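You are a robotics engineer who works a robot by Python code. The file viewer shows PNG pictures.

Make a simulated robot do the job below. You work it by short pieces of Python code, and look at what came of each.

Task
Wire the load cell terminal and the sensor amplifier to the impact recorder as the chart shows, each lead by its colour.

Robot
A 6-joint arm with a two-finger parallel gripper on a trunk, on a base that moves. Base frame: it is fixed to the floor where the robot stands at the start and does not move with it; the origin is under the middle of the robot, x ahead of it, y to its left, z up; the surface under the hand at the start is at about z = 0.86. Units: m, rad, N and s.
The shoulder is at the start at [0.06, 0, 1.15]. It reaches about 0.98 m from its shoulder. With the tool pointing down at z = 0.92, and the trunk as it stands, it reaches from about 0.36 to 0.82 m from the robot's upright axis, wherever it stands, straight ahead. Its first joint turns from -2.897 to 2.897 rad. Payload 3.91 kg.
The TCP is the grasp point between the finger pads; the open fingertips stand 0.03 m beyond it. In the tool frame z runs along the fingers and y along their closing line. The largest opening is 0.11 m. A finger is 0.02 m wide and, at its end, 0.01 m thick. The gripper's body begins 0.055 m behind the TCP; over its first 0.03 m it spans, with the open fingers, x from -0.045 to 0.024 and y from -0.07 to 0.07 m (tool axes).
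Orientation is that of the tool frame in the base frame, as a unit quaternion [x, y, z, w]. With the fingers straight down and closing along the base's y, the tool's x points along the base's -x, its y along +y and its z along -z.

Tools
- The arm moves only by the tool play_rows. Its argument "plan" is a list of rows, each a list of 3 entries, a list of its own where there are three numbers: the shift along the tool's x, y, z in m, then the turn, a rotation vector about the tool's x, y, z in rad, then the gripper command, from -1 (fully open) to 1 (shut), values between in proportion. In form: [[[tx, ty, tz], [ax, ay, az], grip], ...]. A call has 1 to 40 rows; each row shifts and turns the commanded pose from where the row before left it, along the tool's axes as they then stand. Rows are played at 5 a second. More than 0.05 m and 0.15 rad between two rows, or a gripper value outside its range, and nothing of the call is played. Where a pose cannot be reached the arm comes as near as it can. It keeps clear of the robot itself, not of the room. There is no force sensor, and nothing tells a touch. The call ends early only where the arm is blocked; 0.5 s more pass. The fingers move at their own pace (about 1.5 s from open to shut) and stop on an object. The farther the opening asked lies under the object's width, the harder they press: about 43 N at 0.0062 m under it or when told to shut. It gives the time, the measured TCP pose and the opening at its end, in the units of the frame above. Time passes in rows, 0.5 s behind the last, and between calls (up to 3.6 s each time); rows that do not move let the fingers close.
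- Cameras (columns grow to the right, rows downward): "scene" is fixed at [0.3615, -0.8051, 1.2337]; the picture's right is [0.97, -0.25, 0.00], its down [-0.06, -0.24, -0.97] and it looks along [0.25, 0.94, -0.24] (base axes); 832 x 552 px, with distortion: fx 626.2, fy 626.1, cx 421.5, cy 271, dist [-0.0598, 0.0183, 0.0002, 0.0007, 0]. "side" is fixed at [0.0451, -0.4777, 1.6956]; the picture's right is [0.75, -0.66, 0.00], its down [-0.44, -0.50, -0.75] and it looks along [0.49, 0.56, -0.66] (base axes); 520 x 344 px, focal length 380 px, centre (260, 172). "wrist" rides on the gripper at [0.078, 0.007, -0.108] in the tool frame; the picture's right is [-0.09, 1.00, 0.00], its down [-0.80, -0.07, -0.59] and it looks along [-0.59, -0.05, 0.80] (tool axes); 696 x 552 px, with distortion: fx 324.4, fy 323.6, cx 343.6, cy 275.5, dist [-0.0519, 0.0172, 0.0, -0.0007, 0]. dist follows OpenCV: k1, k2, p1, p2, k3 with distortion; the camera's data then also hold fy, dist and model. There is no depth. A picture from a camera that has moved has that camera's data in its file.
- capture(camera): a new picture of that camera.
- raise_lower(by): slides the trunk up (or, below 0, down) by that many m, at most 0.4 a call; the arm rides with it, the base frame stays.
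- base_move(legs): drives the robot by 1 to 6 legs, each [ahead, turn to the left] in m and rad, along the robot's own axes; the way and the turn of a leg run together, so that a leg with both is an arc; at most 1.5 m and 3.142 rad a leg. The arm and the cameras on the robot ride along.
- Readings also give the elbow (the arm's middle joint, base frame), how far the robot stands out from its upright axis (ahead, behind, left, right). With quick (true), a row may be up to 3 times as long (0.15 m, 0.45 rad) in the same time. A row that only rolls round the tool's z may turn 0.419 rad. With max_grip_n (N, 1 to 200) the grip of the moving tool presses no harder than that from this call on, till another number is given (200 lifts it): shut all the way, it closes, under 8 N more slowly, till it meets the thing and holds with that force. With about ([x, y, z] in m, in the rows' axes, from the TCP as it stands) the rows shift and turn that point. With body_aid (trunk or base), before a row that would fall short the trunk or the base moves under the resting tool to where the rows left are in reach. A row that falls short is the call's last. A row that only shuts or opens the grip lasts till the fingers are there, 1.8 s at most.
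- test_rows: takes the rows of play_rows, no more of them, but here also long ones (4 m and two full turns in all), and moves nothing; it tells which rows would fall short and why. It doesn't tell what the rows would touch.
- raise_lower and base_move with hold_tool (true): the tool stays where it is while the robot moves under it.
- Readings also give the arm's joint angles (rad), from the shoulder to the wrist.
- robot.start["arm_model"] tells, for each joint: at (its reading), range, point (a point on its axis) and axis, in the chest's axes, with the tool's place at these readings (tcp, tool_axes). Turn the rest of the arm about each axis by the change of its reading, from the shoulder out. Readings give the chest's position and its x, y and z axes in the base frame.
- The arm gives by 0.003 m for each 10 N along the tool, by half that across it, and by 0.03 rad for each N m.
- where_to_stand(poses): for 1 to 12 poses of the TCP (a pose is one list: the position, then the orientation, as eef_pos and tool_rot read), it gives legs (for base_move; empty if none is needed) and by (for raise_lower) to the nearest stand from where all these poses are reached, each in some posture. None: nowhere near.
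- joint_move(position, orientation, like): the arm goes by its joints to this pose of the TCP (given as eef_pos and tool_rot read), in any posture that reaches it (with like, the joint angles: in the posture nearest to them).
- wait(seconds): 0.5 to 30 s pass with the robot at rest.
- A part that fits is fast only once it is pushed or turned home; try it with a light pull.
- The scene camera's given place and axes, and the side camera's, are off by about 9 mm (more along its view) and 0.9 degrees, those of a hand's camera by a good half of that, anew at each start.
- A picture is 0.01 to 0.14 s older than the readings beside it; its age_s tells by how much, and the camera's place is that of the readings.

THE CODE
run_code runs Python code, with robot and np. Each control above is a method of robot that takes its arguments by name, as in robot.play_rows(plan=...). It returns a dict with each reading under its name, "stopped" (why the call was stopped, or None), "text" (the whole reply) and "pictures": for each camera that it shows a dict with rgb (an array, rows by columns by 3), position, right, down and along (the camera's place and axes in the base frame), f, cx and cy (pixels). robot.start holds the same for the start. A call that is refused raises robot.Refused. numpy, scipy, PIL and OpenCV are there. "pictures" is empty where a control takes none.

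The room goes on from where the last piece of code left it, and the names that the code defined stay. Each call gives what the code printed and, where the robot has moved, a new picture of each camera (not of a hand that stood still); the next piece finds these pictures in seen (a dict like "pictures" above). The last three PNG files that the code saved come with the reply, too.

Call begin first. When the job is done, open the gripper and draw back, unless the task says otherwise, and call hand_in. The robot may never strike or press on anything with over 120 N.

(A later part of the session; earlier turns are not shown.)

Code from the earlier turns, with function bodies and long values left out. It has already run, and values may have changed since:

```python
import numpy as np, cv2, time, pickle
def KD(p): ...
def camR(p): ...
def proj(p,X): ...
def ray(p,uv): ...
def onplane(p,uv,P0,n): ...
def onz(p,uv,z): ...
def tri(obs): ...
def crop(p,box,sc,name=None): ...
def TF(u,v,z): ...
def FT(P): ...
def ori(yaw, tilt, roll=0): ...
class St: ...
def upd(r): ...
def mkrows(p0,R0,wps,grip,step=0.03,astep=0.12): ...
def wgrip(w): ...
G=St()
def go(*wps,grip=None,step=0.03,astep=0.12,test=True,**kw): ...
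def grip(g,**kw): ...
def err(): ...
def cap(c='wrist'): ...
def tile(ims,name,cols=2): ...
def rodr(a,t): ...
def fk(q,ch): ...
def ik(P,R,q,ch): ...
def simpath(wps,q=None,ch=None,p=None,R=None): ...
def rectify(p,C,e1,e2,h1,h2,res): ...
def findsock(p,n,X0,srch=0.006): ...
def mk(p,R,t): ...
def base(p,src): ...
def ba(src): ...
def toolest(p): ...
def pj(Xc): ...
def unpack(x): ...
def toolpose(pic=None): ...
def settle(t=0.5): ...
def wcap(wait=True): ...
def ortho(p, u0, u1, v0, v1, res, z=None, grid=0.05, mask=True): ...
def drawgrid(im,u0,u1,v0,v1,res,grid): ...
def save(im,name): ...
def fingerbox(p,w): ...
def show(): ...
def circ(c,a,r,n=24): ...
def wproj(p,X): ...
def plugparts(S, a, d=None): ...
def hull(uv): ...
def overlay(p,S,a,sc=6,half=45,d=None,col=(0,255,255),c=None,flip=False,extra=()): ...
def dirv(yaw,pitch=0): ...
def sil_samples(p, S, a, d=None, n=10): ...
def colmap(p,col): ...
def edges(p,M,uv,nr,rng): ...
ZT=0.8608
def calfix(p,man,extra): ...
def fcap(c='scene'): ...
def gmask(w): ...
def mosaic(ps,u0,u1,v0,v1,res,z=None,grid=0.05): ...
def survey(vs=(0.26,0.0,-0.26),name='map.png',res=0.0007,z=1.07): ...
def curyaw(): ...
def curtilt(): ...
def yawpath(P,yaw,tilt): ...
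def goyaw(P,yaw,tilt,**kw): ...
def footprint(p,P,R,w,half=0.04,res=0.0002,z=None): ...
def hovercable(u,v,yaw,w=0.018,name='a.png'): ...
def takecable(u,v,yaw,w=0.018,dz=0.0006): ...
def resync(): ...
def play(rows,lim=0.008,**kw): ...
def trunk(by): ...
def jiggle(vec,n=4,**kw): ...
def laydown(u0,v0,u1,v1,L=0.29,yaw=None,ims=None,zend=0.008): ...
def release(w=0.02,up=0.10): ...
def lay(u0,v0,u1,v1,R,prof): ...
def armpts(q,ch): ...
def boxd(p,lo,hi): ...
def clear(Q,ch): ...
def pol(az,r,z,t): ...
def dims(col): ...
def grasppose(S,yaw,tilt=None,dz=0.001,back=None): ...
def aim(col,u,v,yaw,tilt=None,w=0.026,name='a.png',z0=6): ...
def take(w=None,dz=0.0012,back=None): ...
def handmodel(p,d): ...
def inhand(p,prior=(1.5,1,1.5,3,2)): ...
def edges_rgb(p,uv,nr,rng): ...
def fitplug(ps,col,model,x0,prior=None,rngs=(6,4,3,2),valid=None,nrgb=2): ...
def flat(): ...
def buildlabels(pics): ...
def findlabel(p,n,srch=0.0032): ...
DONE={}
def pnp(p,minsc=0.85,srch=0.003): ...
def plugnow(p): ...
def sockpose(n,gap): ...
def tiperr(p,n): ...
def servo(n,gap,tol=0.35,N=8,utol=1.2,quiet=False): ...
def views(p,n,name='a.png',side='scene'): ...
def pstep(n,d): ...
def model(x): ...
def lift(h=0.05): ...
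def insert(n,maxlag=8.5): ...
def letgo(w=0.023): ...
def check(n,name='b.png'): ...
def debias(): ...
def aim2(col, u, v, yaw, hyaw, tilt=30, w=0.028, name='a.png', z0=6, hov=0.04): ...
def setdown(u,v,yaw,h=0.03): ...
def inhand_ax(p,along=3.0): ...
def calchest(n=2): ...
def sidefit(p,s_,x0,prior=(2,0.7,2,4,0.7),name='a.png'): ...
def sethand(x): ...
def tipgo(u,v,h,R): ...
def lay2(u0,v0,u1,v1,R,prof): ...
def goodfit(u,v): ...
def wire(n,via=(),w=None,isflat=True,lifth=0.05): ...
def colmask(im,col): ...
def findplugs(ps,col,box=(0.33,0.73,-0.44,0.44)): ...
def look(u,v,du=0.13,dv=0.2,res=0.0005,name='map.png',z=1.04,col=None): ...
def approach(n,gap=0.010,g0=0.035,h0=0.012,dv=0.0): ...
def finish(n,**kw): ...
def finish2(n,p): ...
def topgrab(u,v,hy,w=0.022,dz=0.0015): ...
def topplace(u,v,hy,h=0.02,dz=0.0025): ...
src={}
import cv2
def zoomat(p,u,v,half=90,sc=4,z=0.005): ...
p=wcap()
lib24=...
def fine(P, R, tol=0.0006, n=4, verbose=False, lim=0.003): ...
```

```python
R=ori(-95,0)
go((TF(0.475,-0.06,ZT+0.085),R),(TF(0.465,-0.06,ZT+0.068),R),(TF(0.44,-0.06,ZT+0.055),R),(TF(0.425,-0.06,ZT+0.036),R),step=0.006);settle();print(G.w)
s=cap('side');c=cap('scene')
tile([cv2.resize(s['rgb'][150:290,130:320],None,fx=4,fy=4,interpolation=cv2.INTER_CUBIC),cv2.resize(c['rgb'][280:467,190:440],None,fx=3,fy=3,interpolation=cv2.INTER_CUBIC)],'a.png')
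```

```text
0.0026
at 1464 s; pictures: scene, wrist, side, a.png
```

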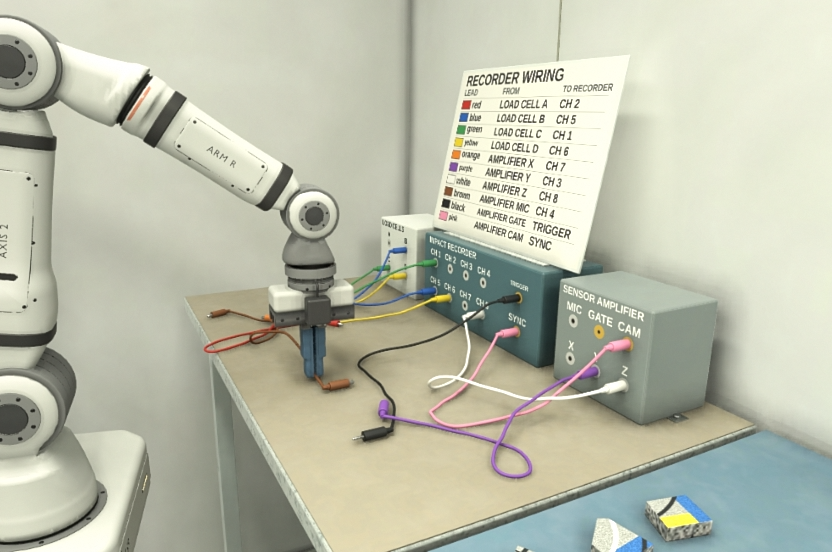

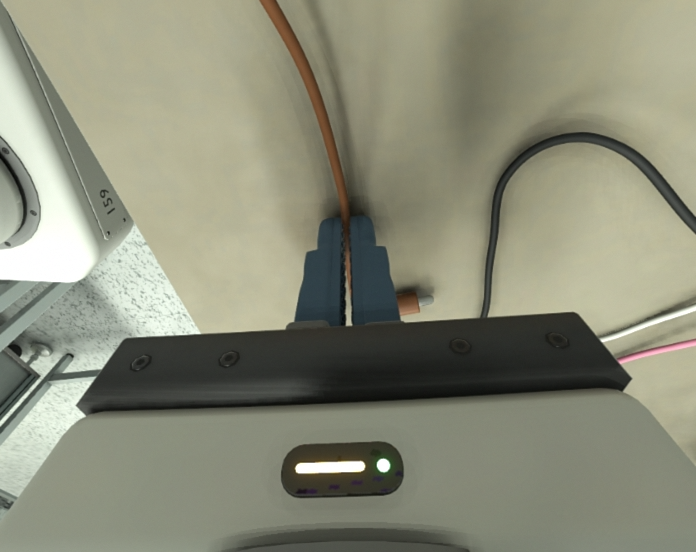

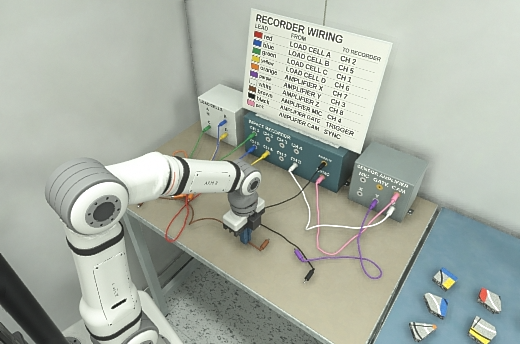

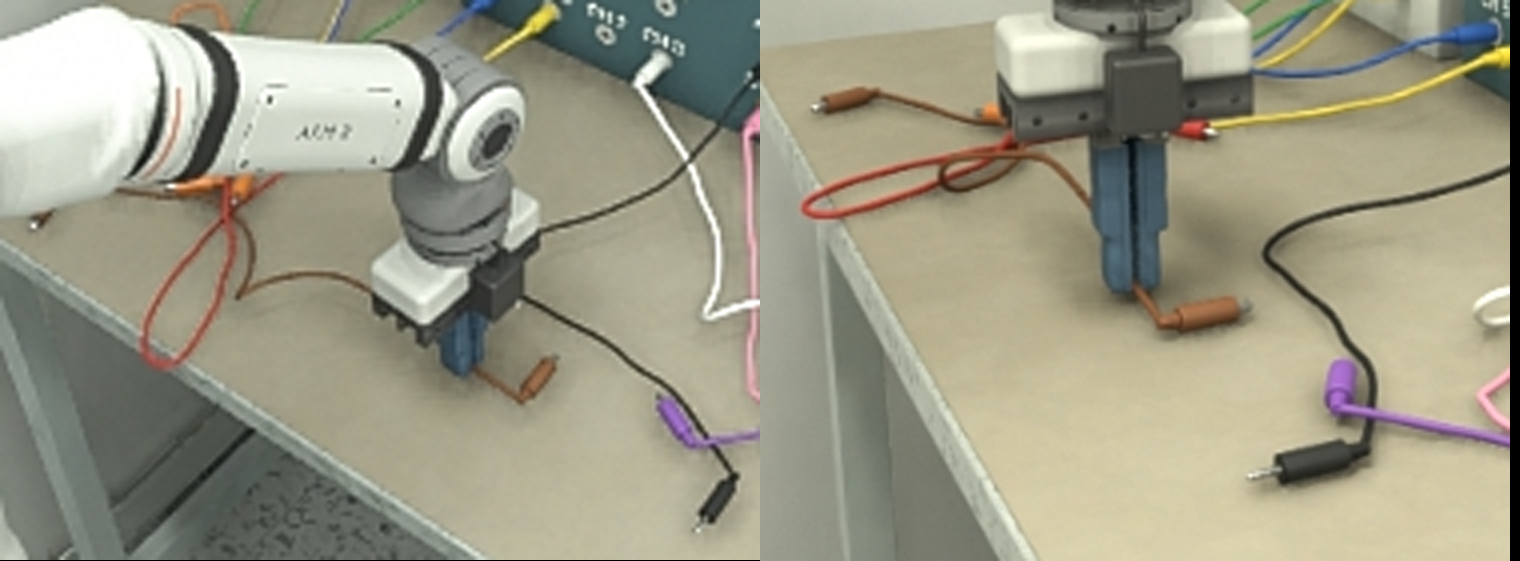

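```python
go((G.cp-[0,0,0.003],G.cR));grip(wgrip(0.008));settle(0.6);release(0.016)
r=look(0.45,0.12,0.14,0.27,0.0005,col='orange')
```

```text
orange [(0.4502, 0.1736, -155.2, 1302.0)]
at 1474 s; pictures: scene, wrist, side, map.png
```

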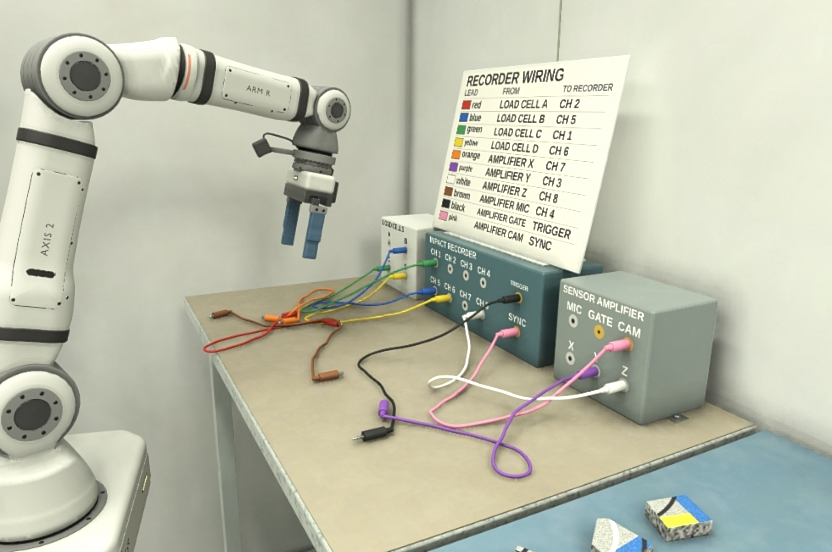

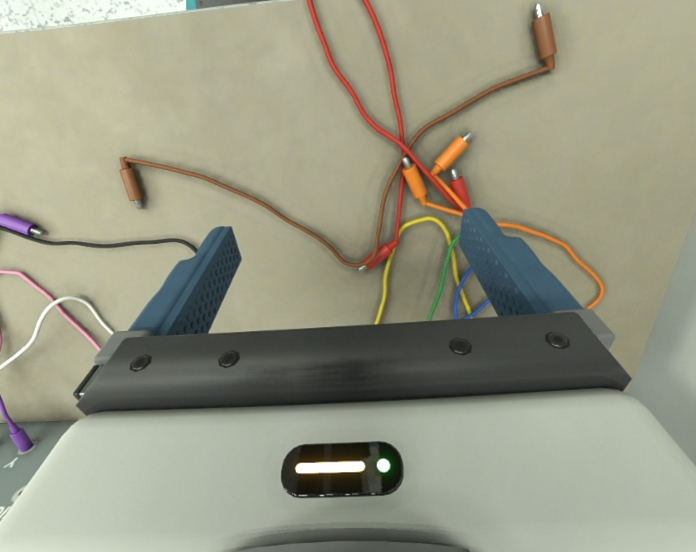

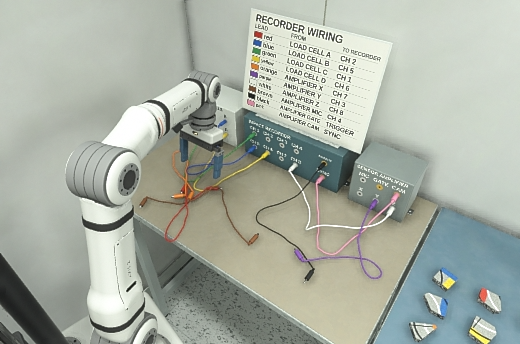

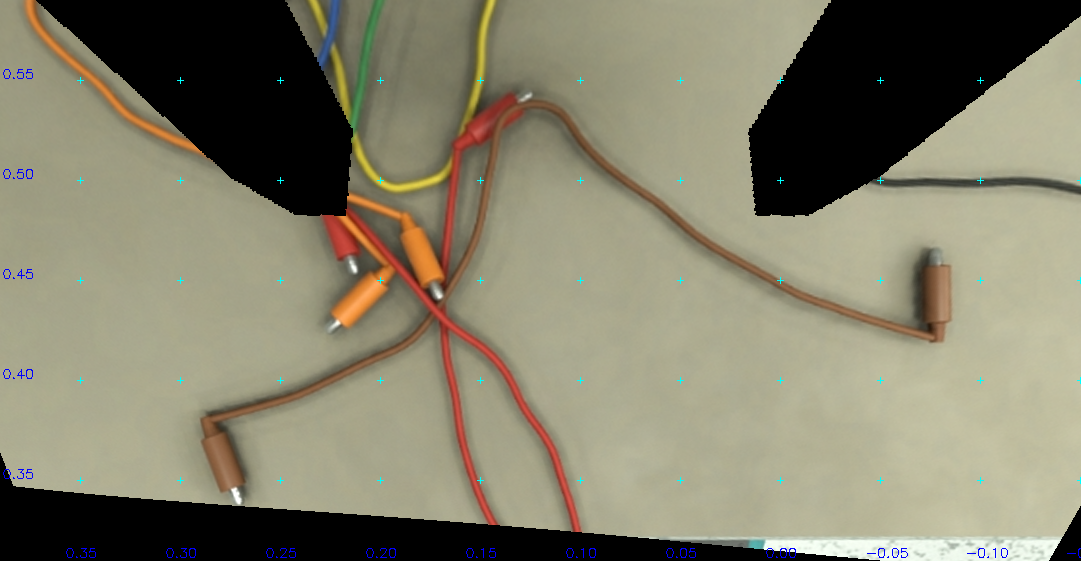

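```python
aim('orange',0.4315,0.2195,135,w=0.022)
```

```text
orange fit [431.  219.1   5.2 135.5  -2.9] (0.21, 62, 80)
at 1481 s; pictures: scene, wrist, side, a.png
```

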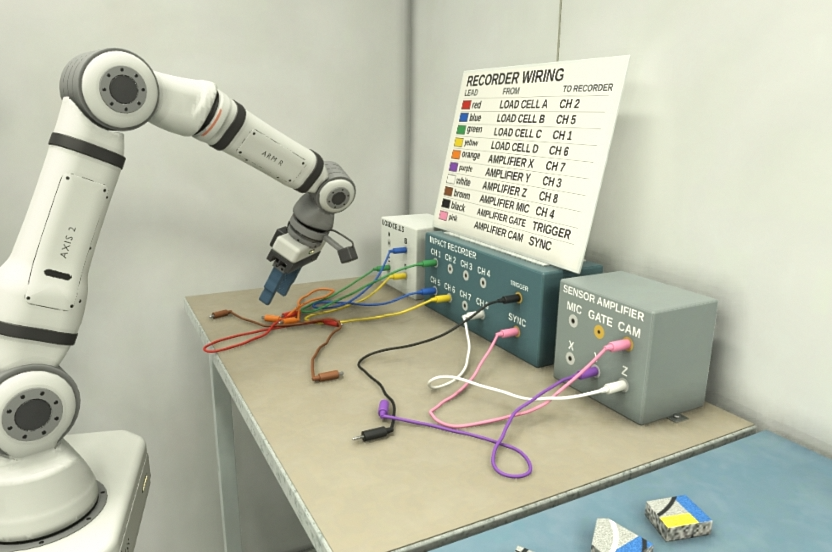

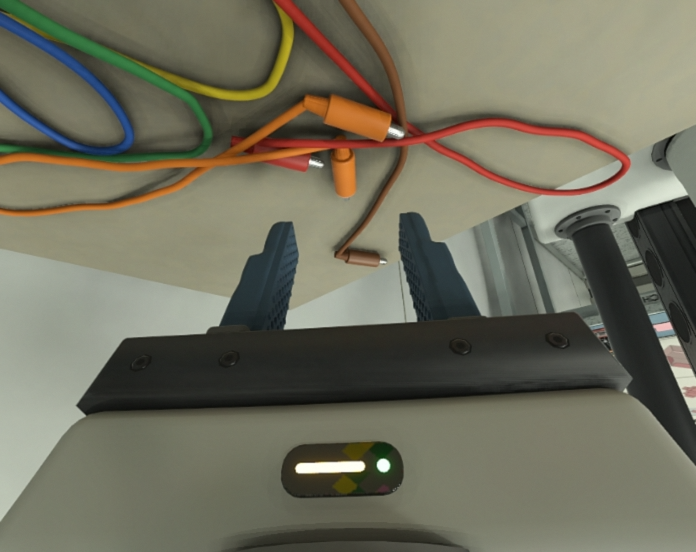

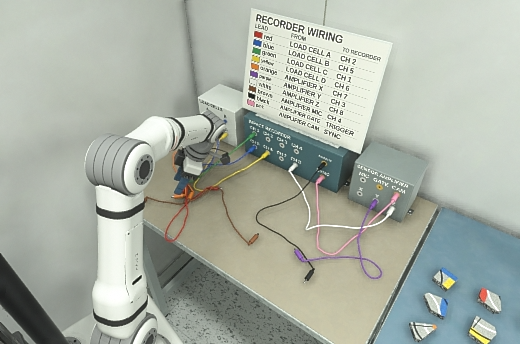

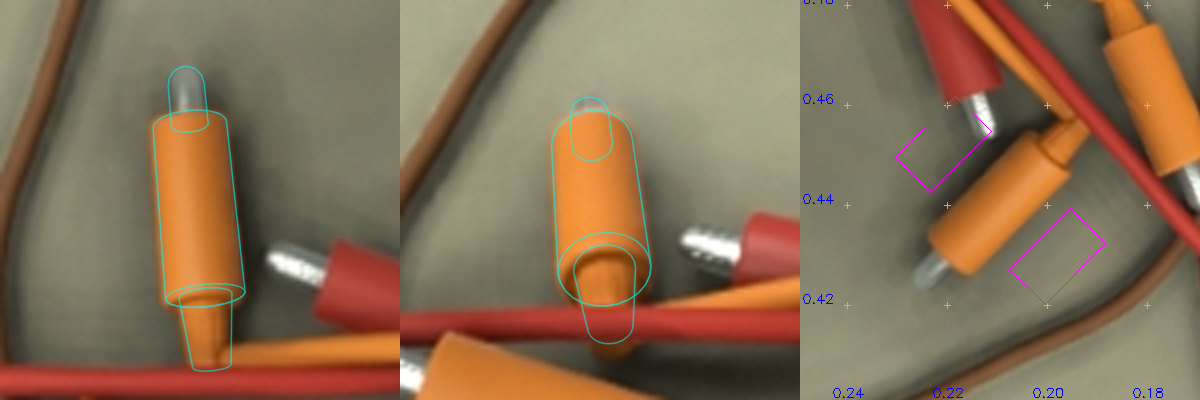

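```python
S=FT(G.t['S']);y=135.5;d=np.array([np.cos(np.radians(y)),np.sin(np.radians(y))])
c=S[:2]-d*0.006;print(c)
topgrab(c[0],c[1],y,w=0.021,dz=0.0015)
assert 0.009<G.w<0.0125
go((G.cp+TF(d[0]*0.012,d[1]*0.012,0.004),G.cR),(G.cp+TF(d[0]*0.02,d[1]*0.02,0.06),G.cR),step=0.008);settle();print(G.w)
```

```text
[0.4353 0.2149]
pos err [0.1 0.3 0.4]
width 0.0107
0.0107
at 1495 s; pictures: scene, wrist, side
```

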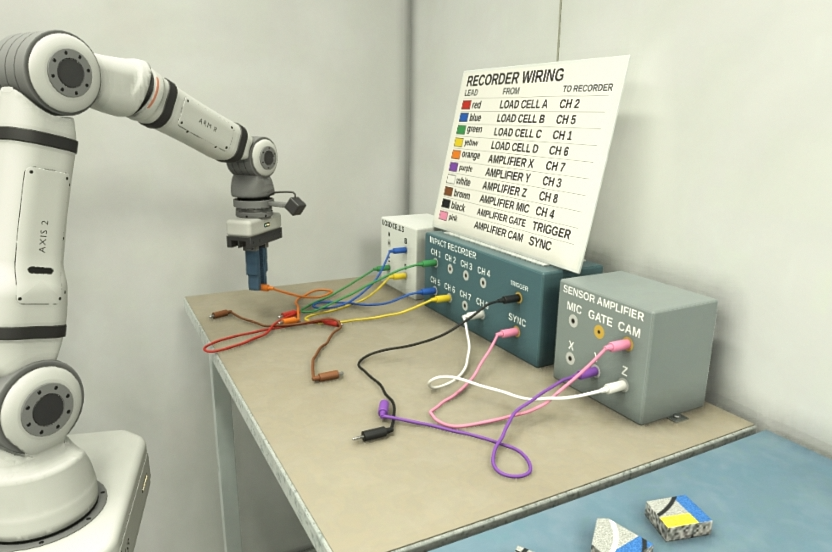

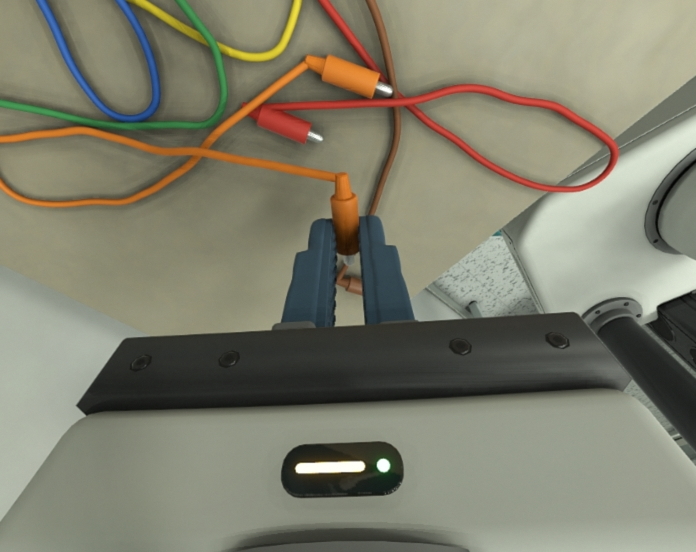

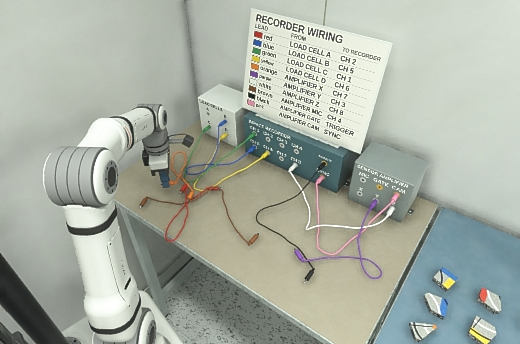

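```python
go((TF(0.49,0.25,ZT+0.22),ori(135,0)),step=0.015)
goyaw(TF(0.53,0.21,ZT+0.22),0,0,step=0.015,astep=0.13);settle();print(G.w)
go((TF(0.58,0.08,ZT+0.15),ori(0,0)),(TF(0.61,0.025,ZT+0.07),ori(0,0)),step=0.012);settle();print(G.w)
```

```text
0.0108
0.0108
at 1508 s; pictures: scene, wrist, side
```

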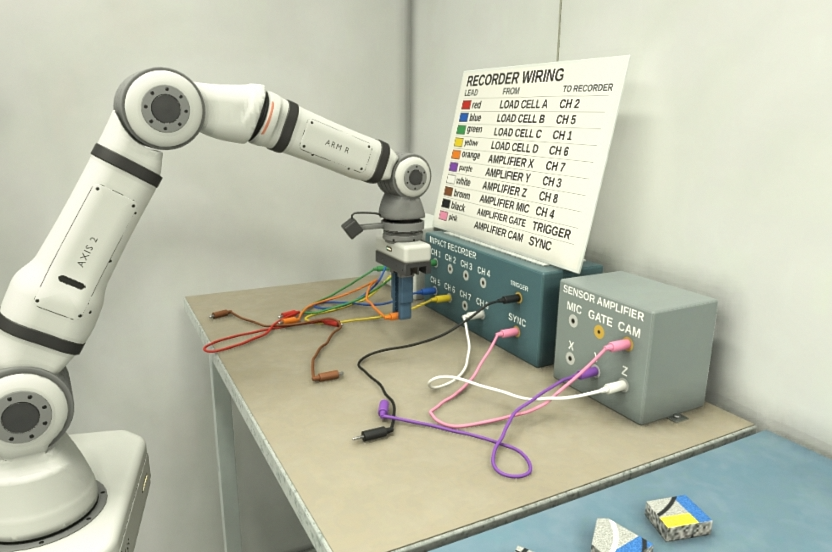

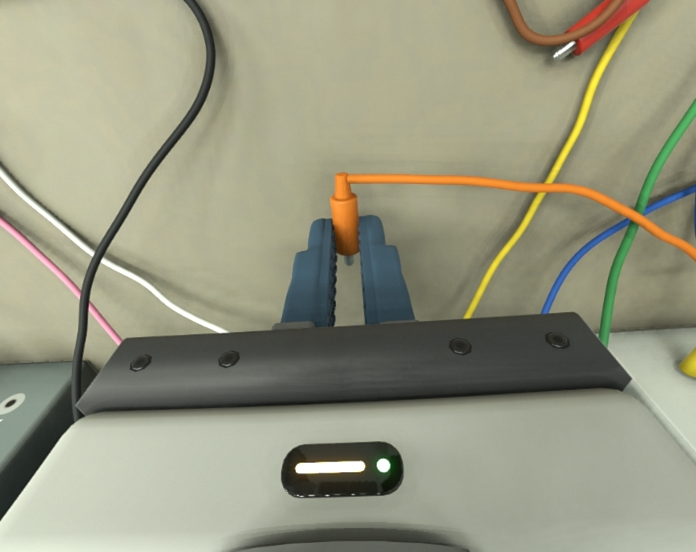

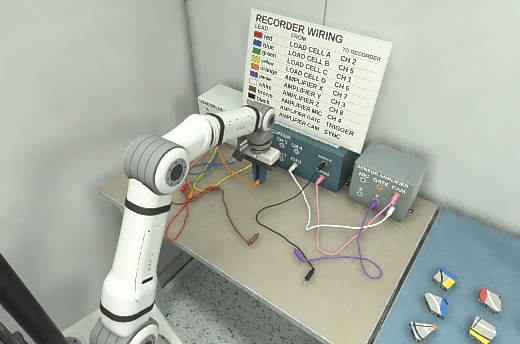

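```python
go((TF(0.60,0.015,ZT+0.045),ori(0,0)),(TF(0.60,0.015,ZT+0.0322),ori(0,0)),step=0.006);settle();release(0.02)
r=look(0.56,0.13,0.16,0.27,0.0005,col='orange')
```

```text
orange [(0.6113, 0.0331, -17.9, 1116.0)]
at 1517 s; pictures: scene, wrist, side, map.png
```

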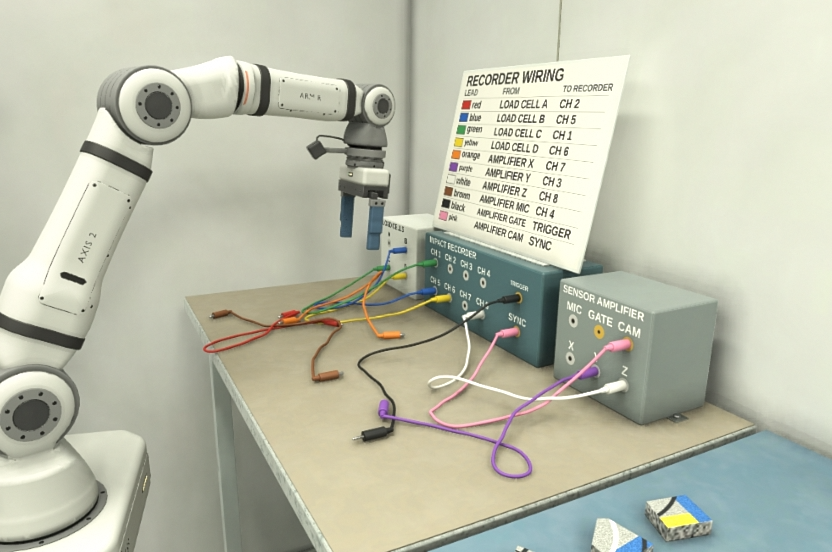

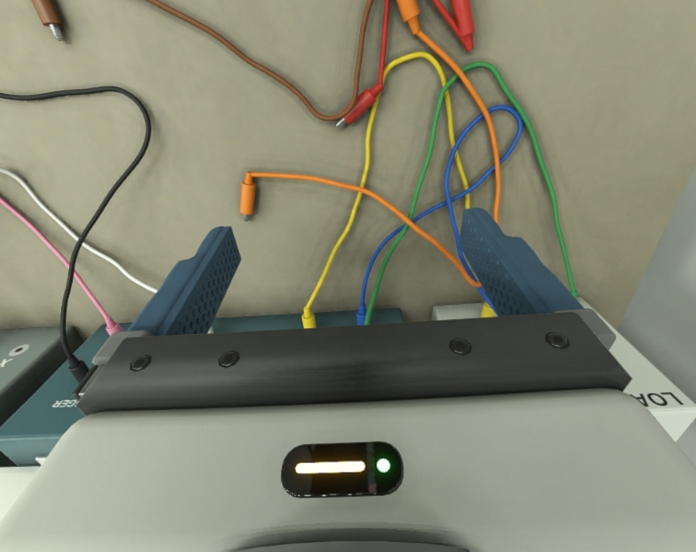

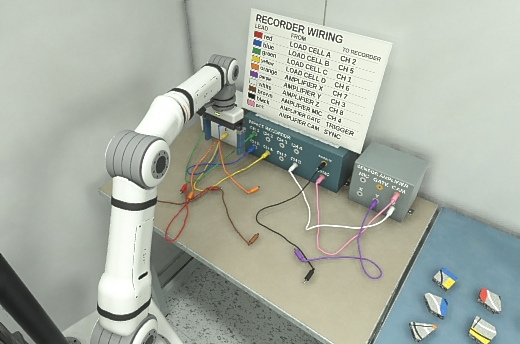

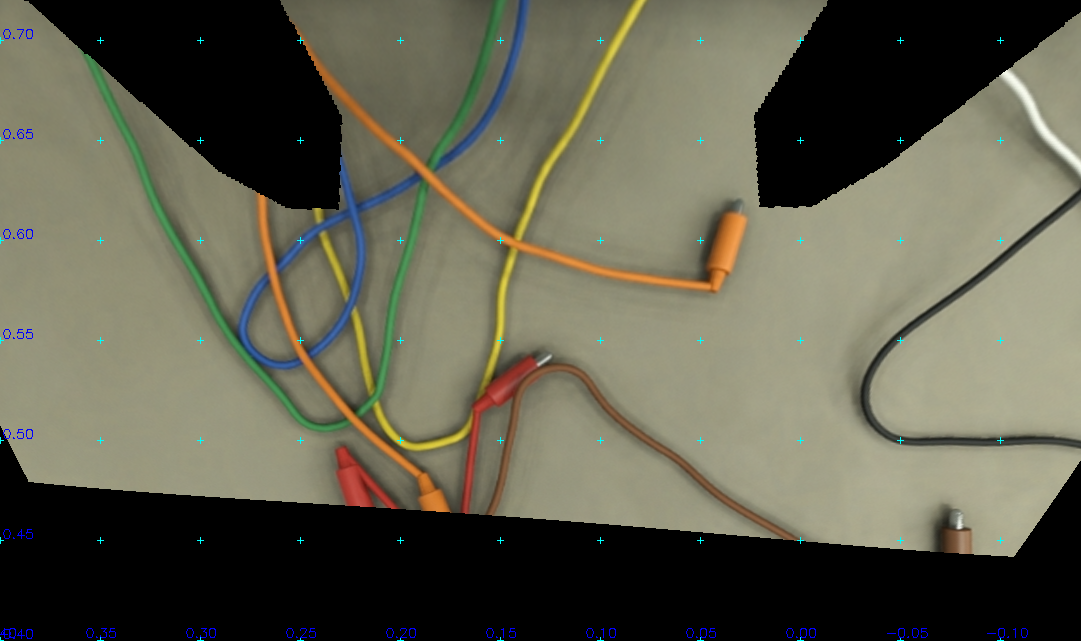

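```python
aim('orange',0.6113,0.0331,-17.9,w=0.026);goodfit(0.6113,0.0331)
```

```text
orange fit [611.4  33.7   4.8 -17.   -1.3] (0.19, 68, 80)
at 1521 s; pictures: scene, wrist, side, a.png
```

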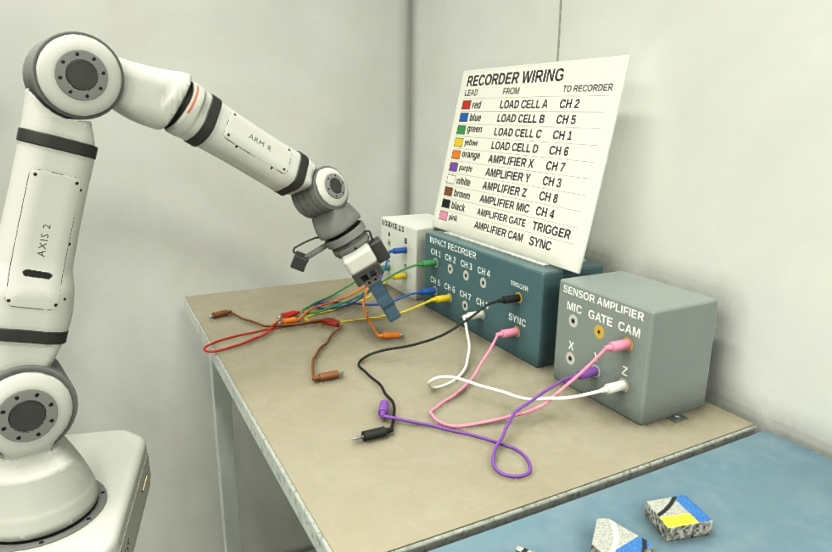

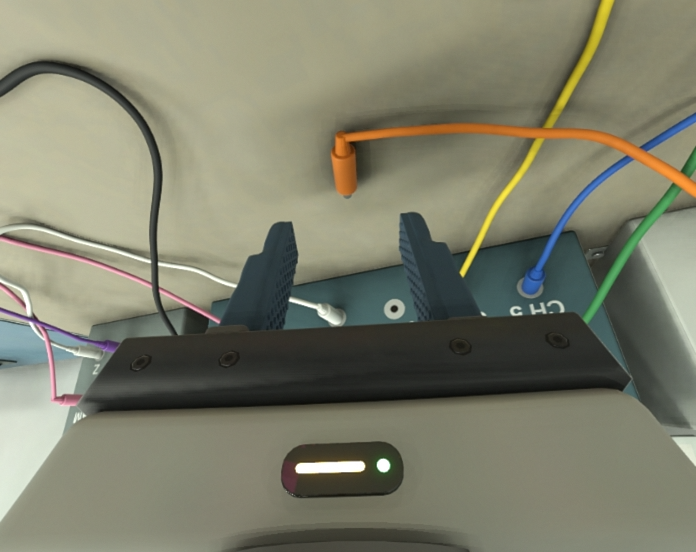

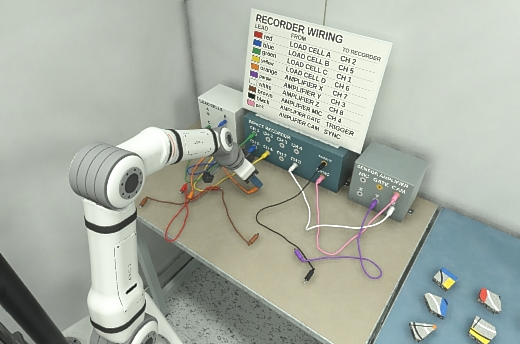

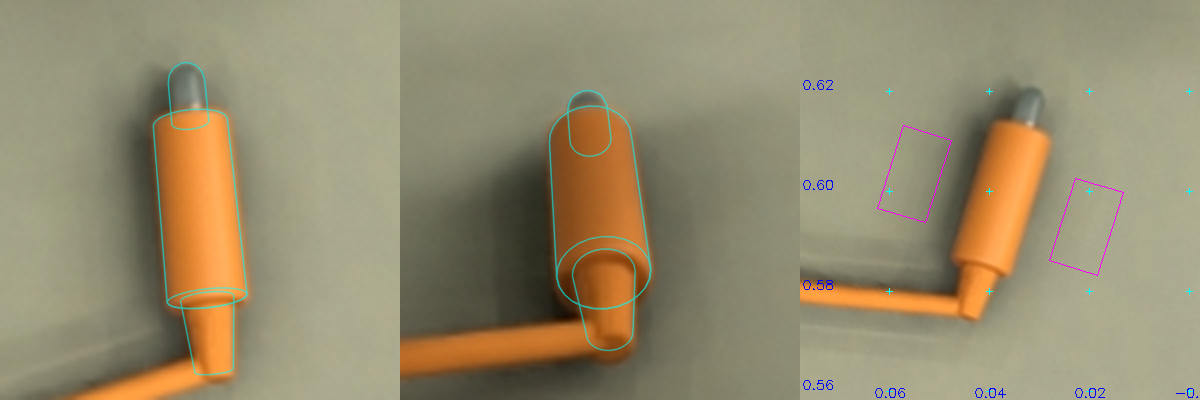

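```python
wire('CH7',via=[(0.63,0.03,0.955,0)])
```

```text
flat [611.1  33.8   6.  -17.2] (0.2, 59, 80)
pos err [-0.7  0.8  0.5] width 0.0104 in hand [-11.6   0.   36.4] 29.8
in hand loose [-11.6   0.   36.1  29.   -0.7] (0.3, 25, 40) tight [-11.6   0.2  36.3  29.8  -0.2] 0.0104
loose [-11.6   0.2  36.2  28.7  -0.4] (0.18, 28, 40) change [ 0.   0.1  0.  -0.3  0.3] 0.0104
servo CH7 it 2 tip [-9.76  0.18 -0.49] axis deg [0.3 0.1] marks 4 0.01
servo CH7 it 2 tip [-1.9  -0.05  0.2 ] axis deg [0.3 0.1] marks 4 0.03
lateral [-0.2  0. ] loose [ 0.1  0.2 -0.  -0.3  0.8]
depth/lag 0.9/0.2 2.8/1.3 4.6/2.5 5.2/3.4 5.8/4.3 8.5/3.1 10.3/2.8 10.4/4.2 10.4/5.7 10.5/-0.1 10.5/-2.1 10.5/3.0 10.5/-0.0 held True
check CH7 orange [ 0.2 -0.   0.   1.8 -0.2] (0.18, 34, 40) 4
at 1555 s; pictures: scene, wrist, side, b.png
```

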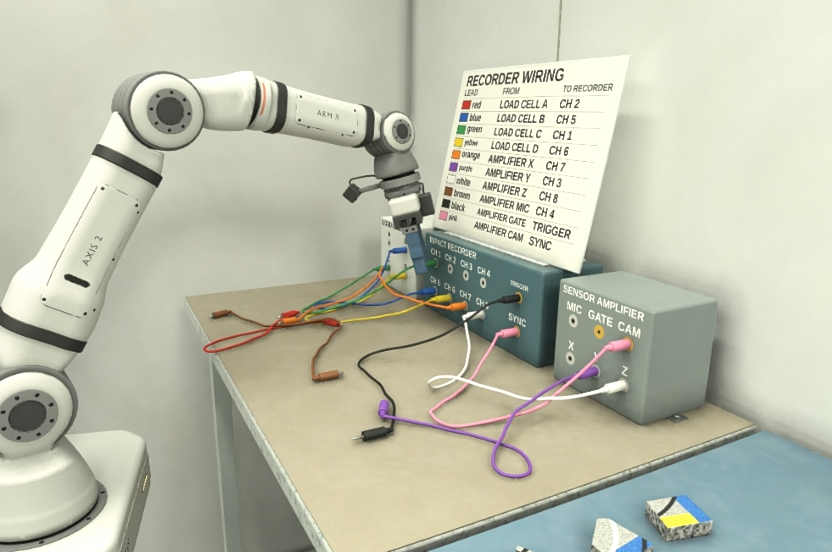

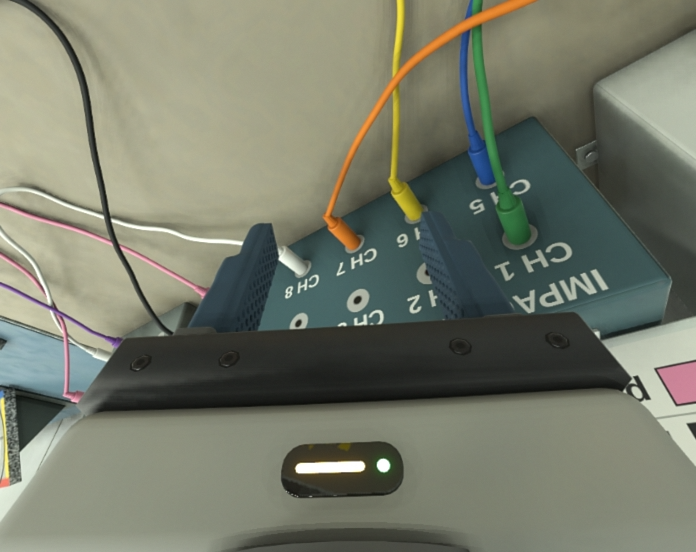

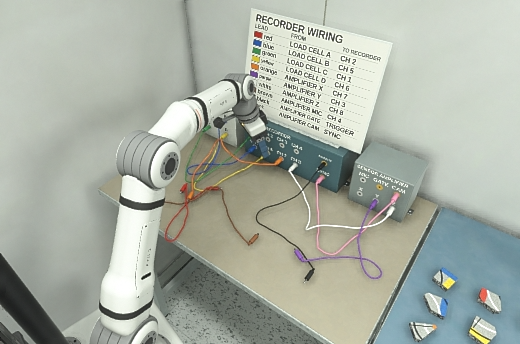

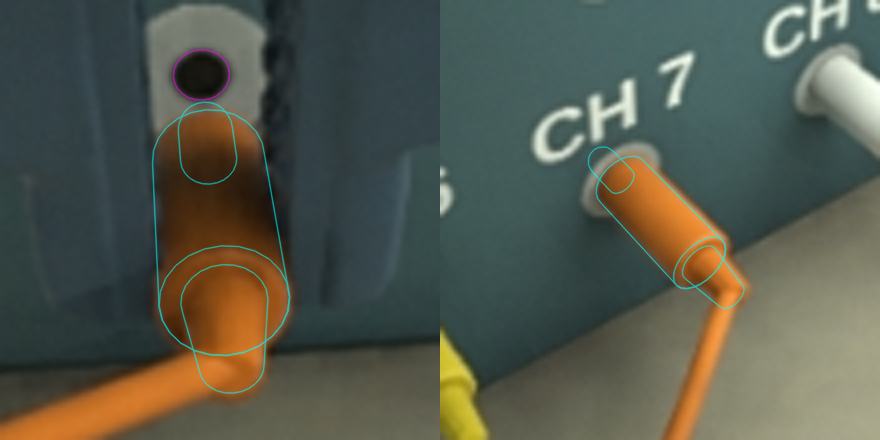

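```python
print(DONE)
go((TF(0.58,0.1,1.04),G.cR))
goyaw(TF(0.48,0.19,0.98),0,-10,grip=-1);p1=wcap()
save(zoomat(p1,0.46,0.19,90,5)[::-1,::-1],'a.png')
save(mosaic([p1],0.36,0.56,0.08,0.30,0.00025,z=ZT+0.006),'map.png')
print(findplugs([p1],'orange'),findplugs([p1],'red'))
```

```text
{'SYNC': 'pink', 'Z': 'white', 'CAM': 'pink', 'CH8': 'white', 'TRIG': 'black', 'D': 'yellow', 'CH6': 'yellow', 'CH5': 'blue', 'B': 'blue', 'Y': 'purple', 'C': 'green', 'CH1': 'green', 'CH7': 'orange'}
[(0.4509, 0.1739, -154.2, 1291.0)] [(0.5168, 0.1584, 133.9, 790.0), (0.4639, 0.2176, -163.3, 1516.0)]
at 1559 s; pictures: scene, wrist, side, a.png, map.png
```

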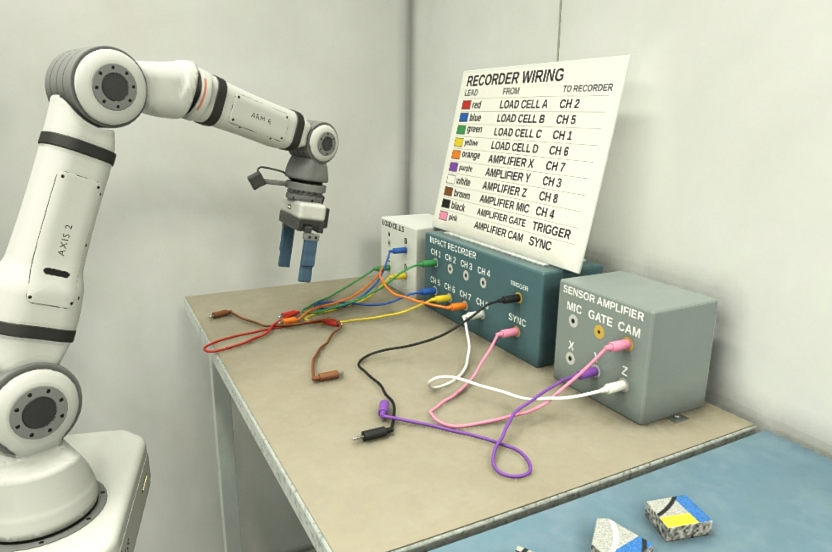

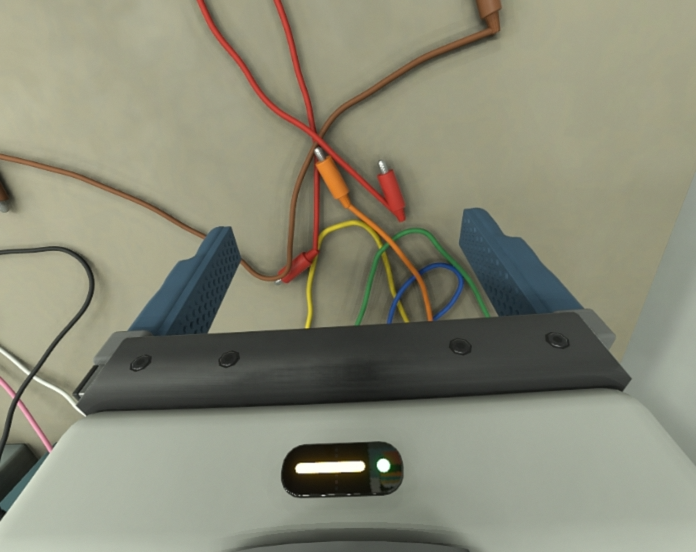

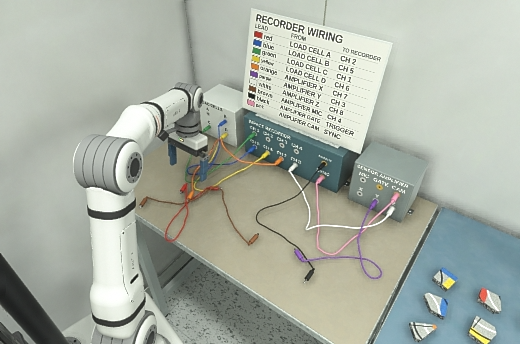

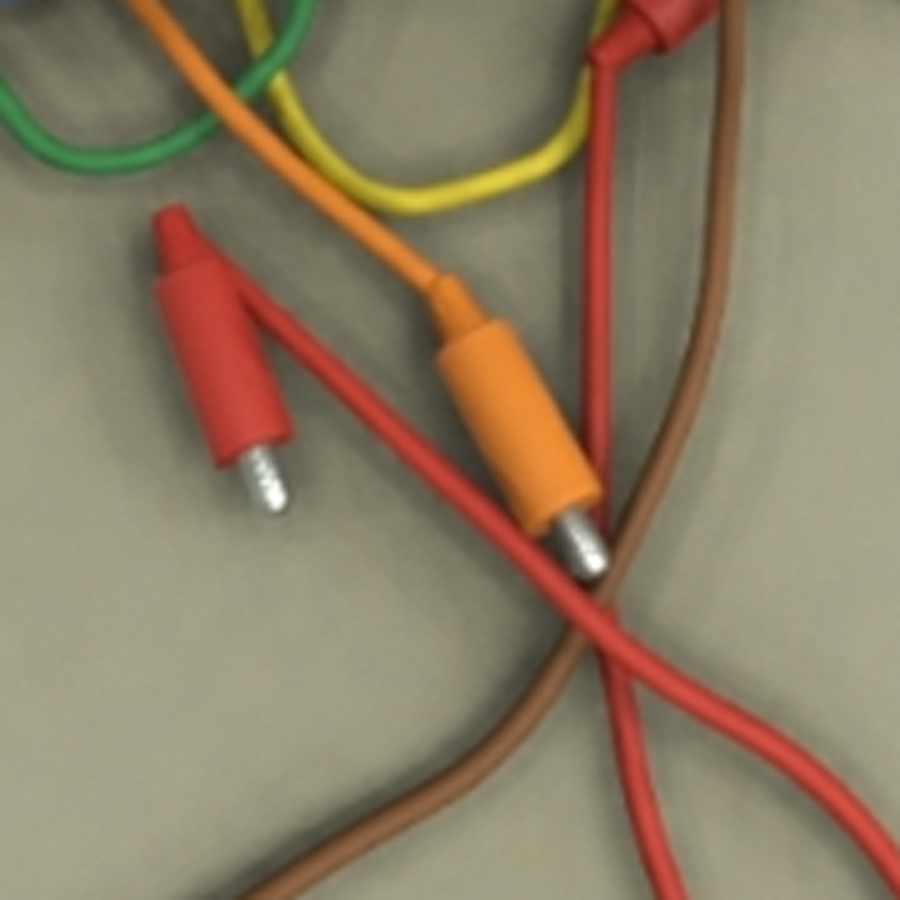

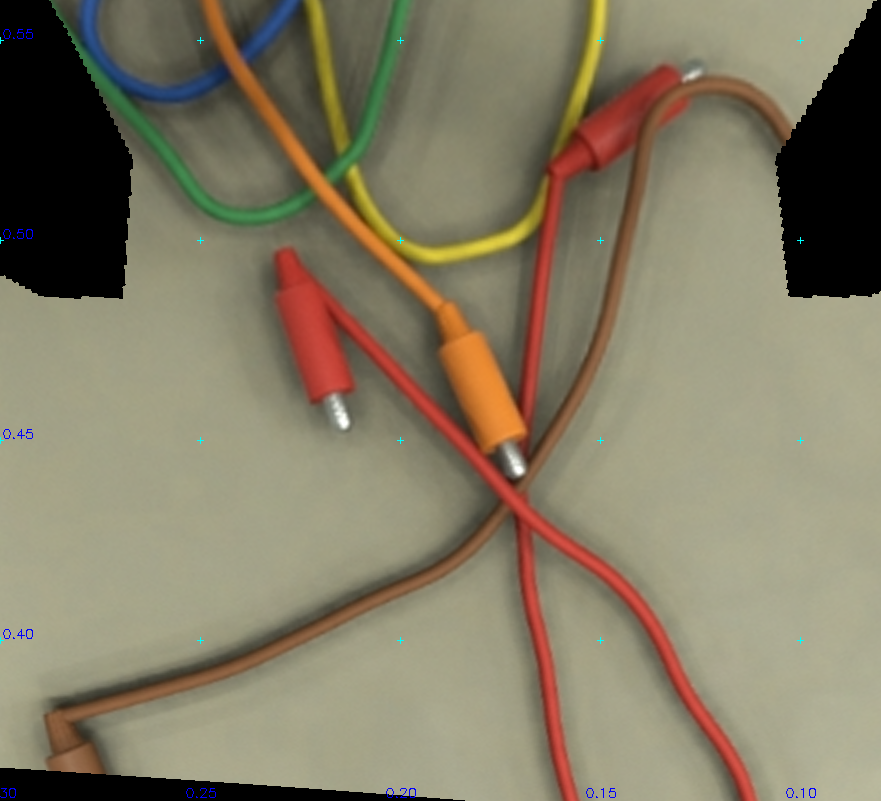

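```python
p=hovercable(0.4775,0.186,25.5,w=0.017,name=None)
save(footprint(p,TF(0.4775,0.186,ZT+0.03),ori(25.5,0),0.017,z=ZT+0.006),'a.png')
```

```text
at 1561 s; pictures: scene, wrist, side, a.png
```

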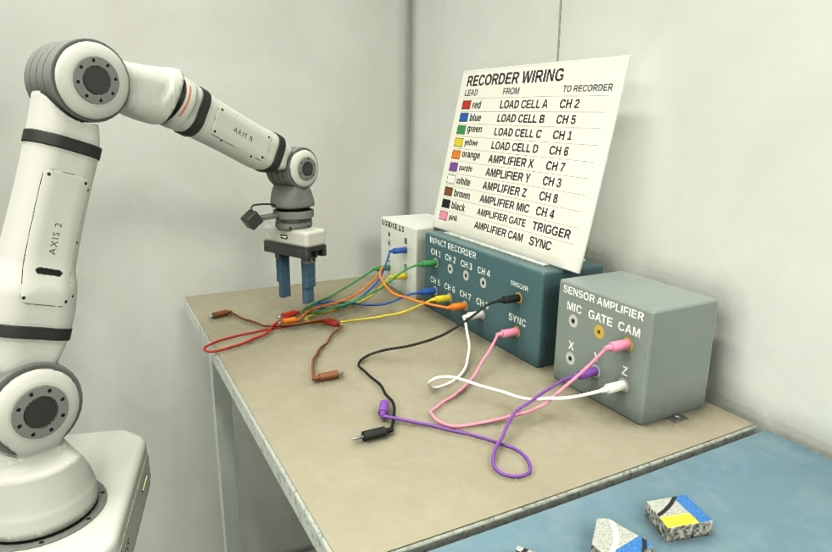

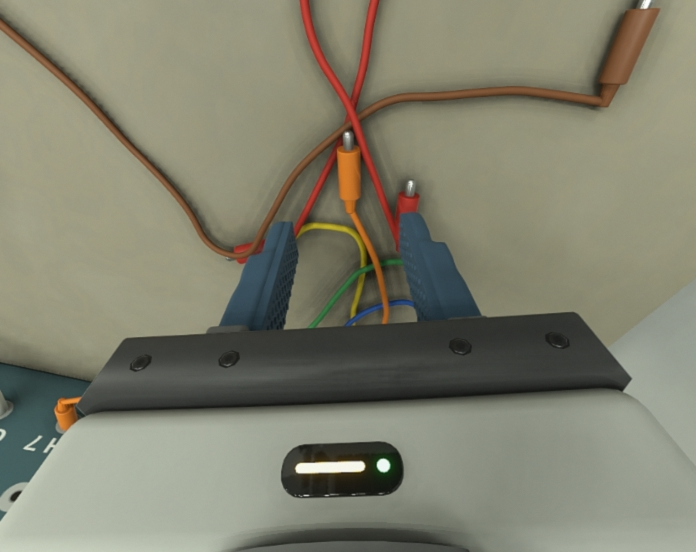

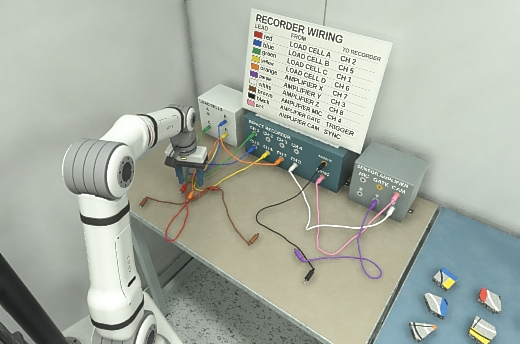

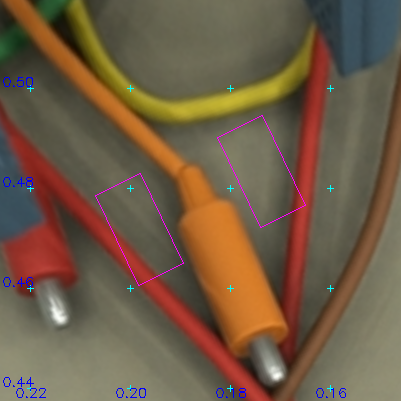

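```python
takecable(0.4785,0.1862,25.5,w=0.017,dz=0.002)
assert 0.009<G.w<0.0125
go((G.cp+TF(0.004,0.002,0.01),G.cR),(G.cp+TF(0.006,0.003,0.07),G.cR),step=0.008);settle();print(G.w)
```

```text
pos err [ 0.3  0.2 -0.5]
width 0.0109
0.0109
at 1573 s; pictures: scene, wrist, side
```

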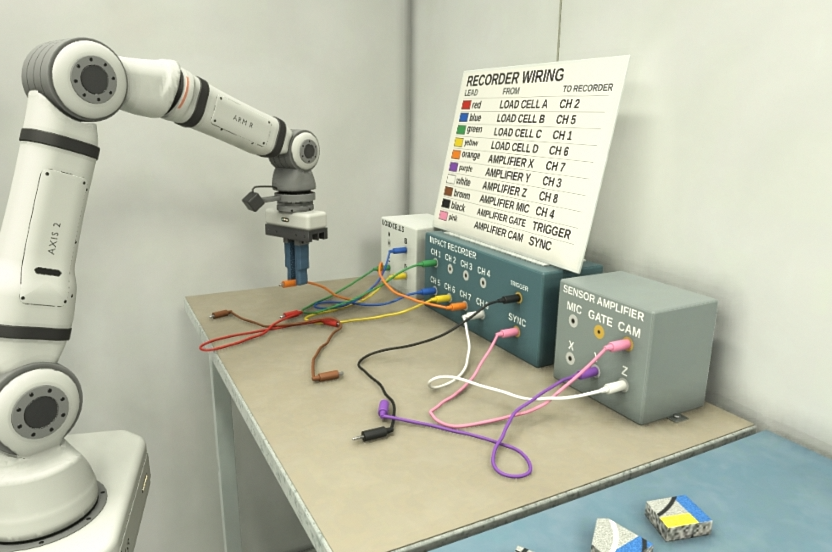

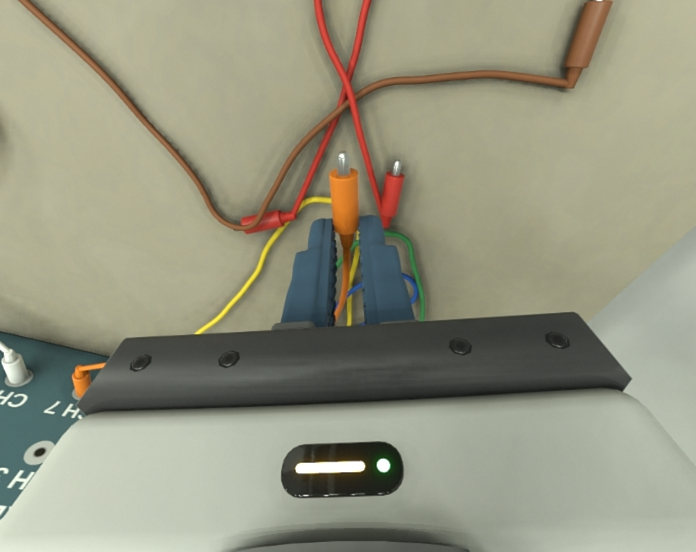

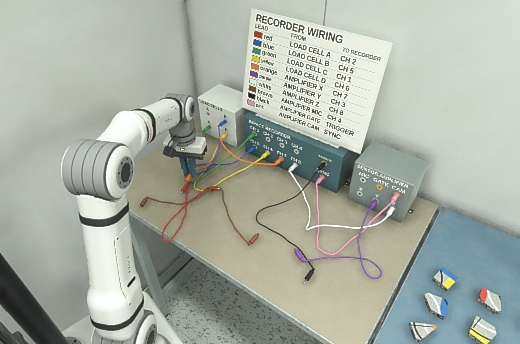

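```python
go((TF(0.45,0.15,ZT+0.14),ori(30,0)),(TF(0.41,0.07,ZT+0.14),ori(50,0)),(TF(0.40,0.0,ZT+0.08),ori(65,0)),step=0.012);settle();print(G.w)
s=cap('side');c=cap('scene')
tile([cv2.resize(s['rgb'][110:270,130:340],None,fx=4,fy=4,interpolation=cv2.INTER_CUBIC),cv2.resize(c['rgb'][230:443,250:520],None,fx=3,fy=3,interpolation=cv2.INTER_CUBIC)],'a.png')
```

```text
0.0109
at 1579 s; pictures: scene, wrist, side, a.png
```

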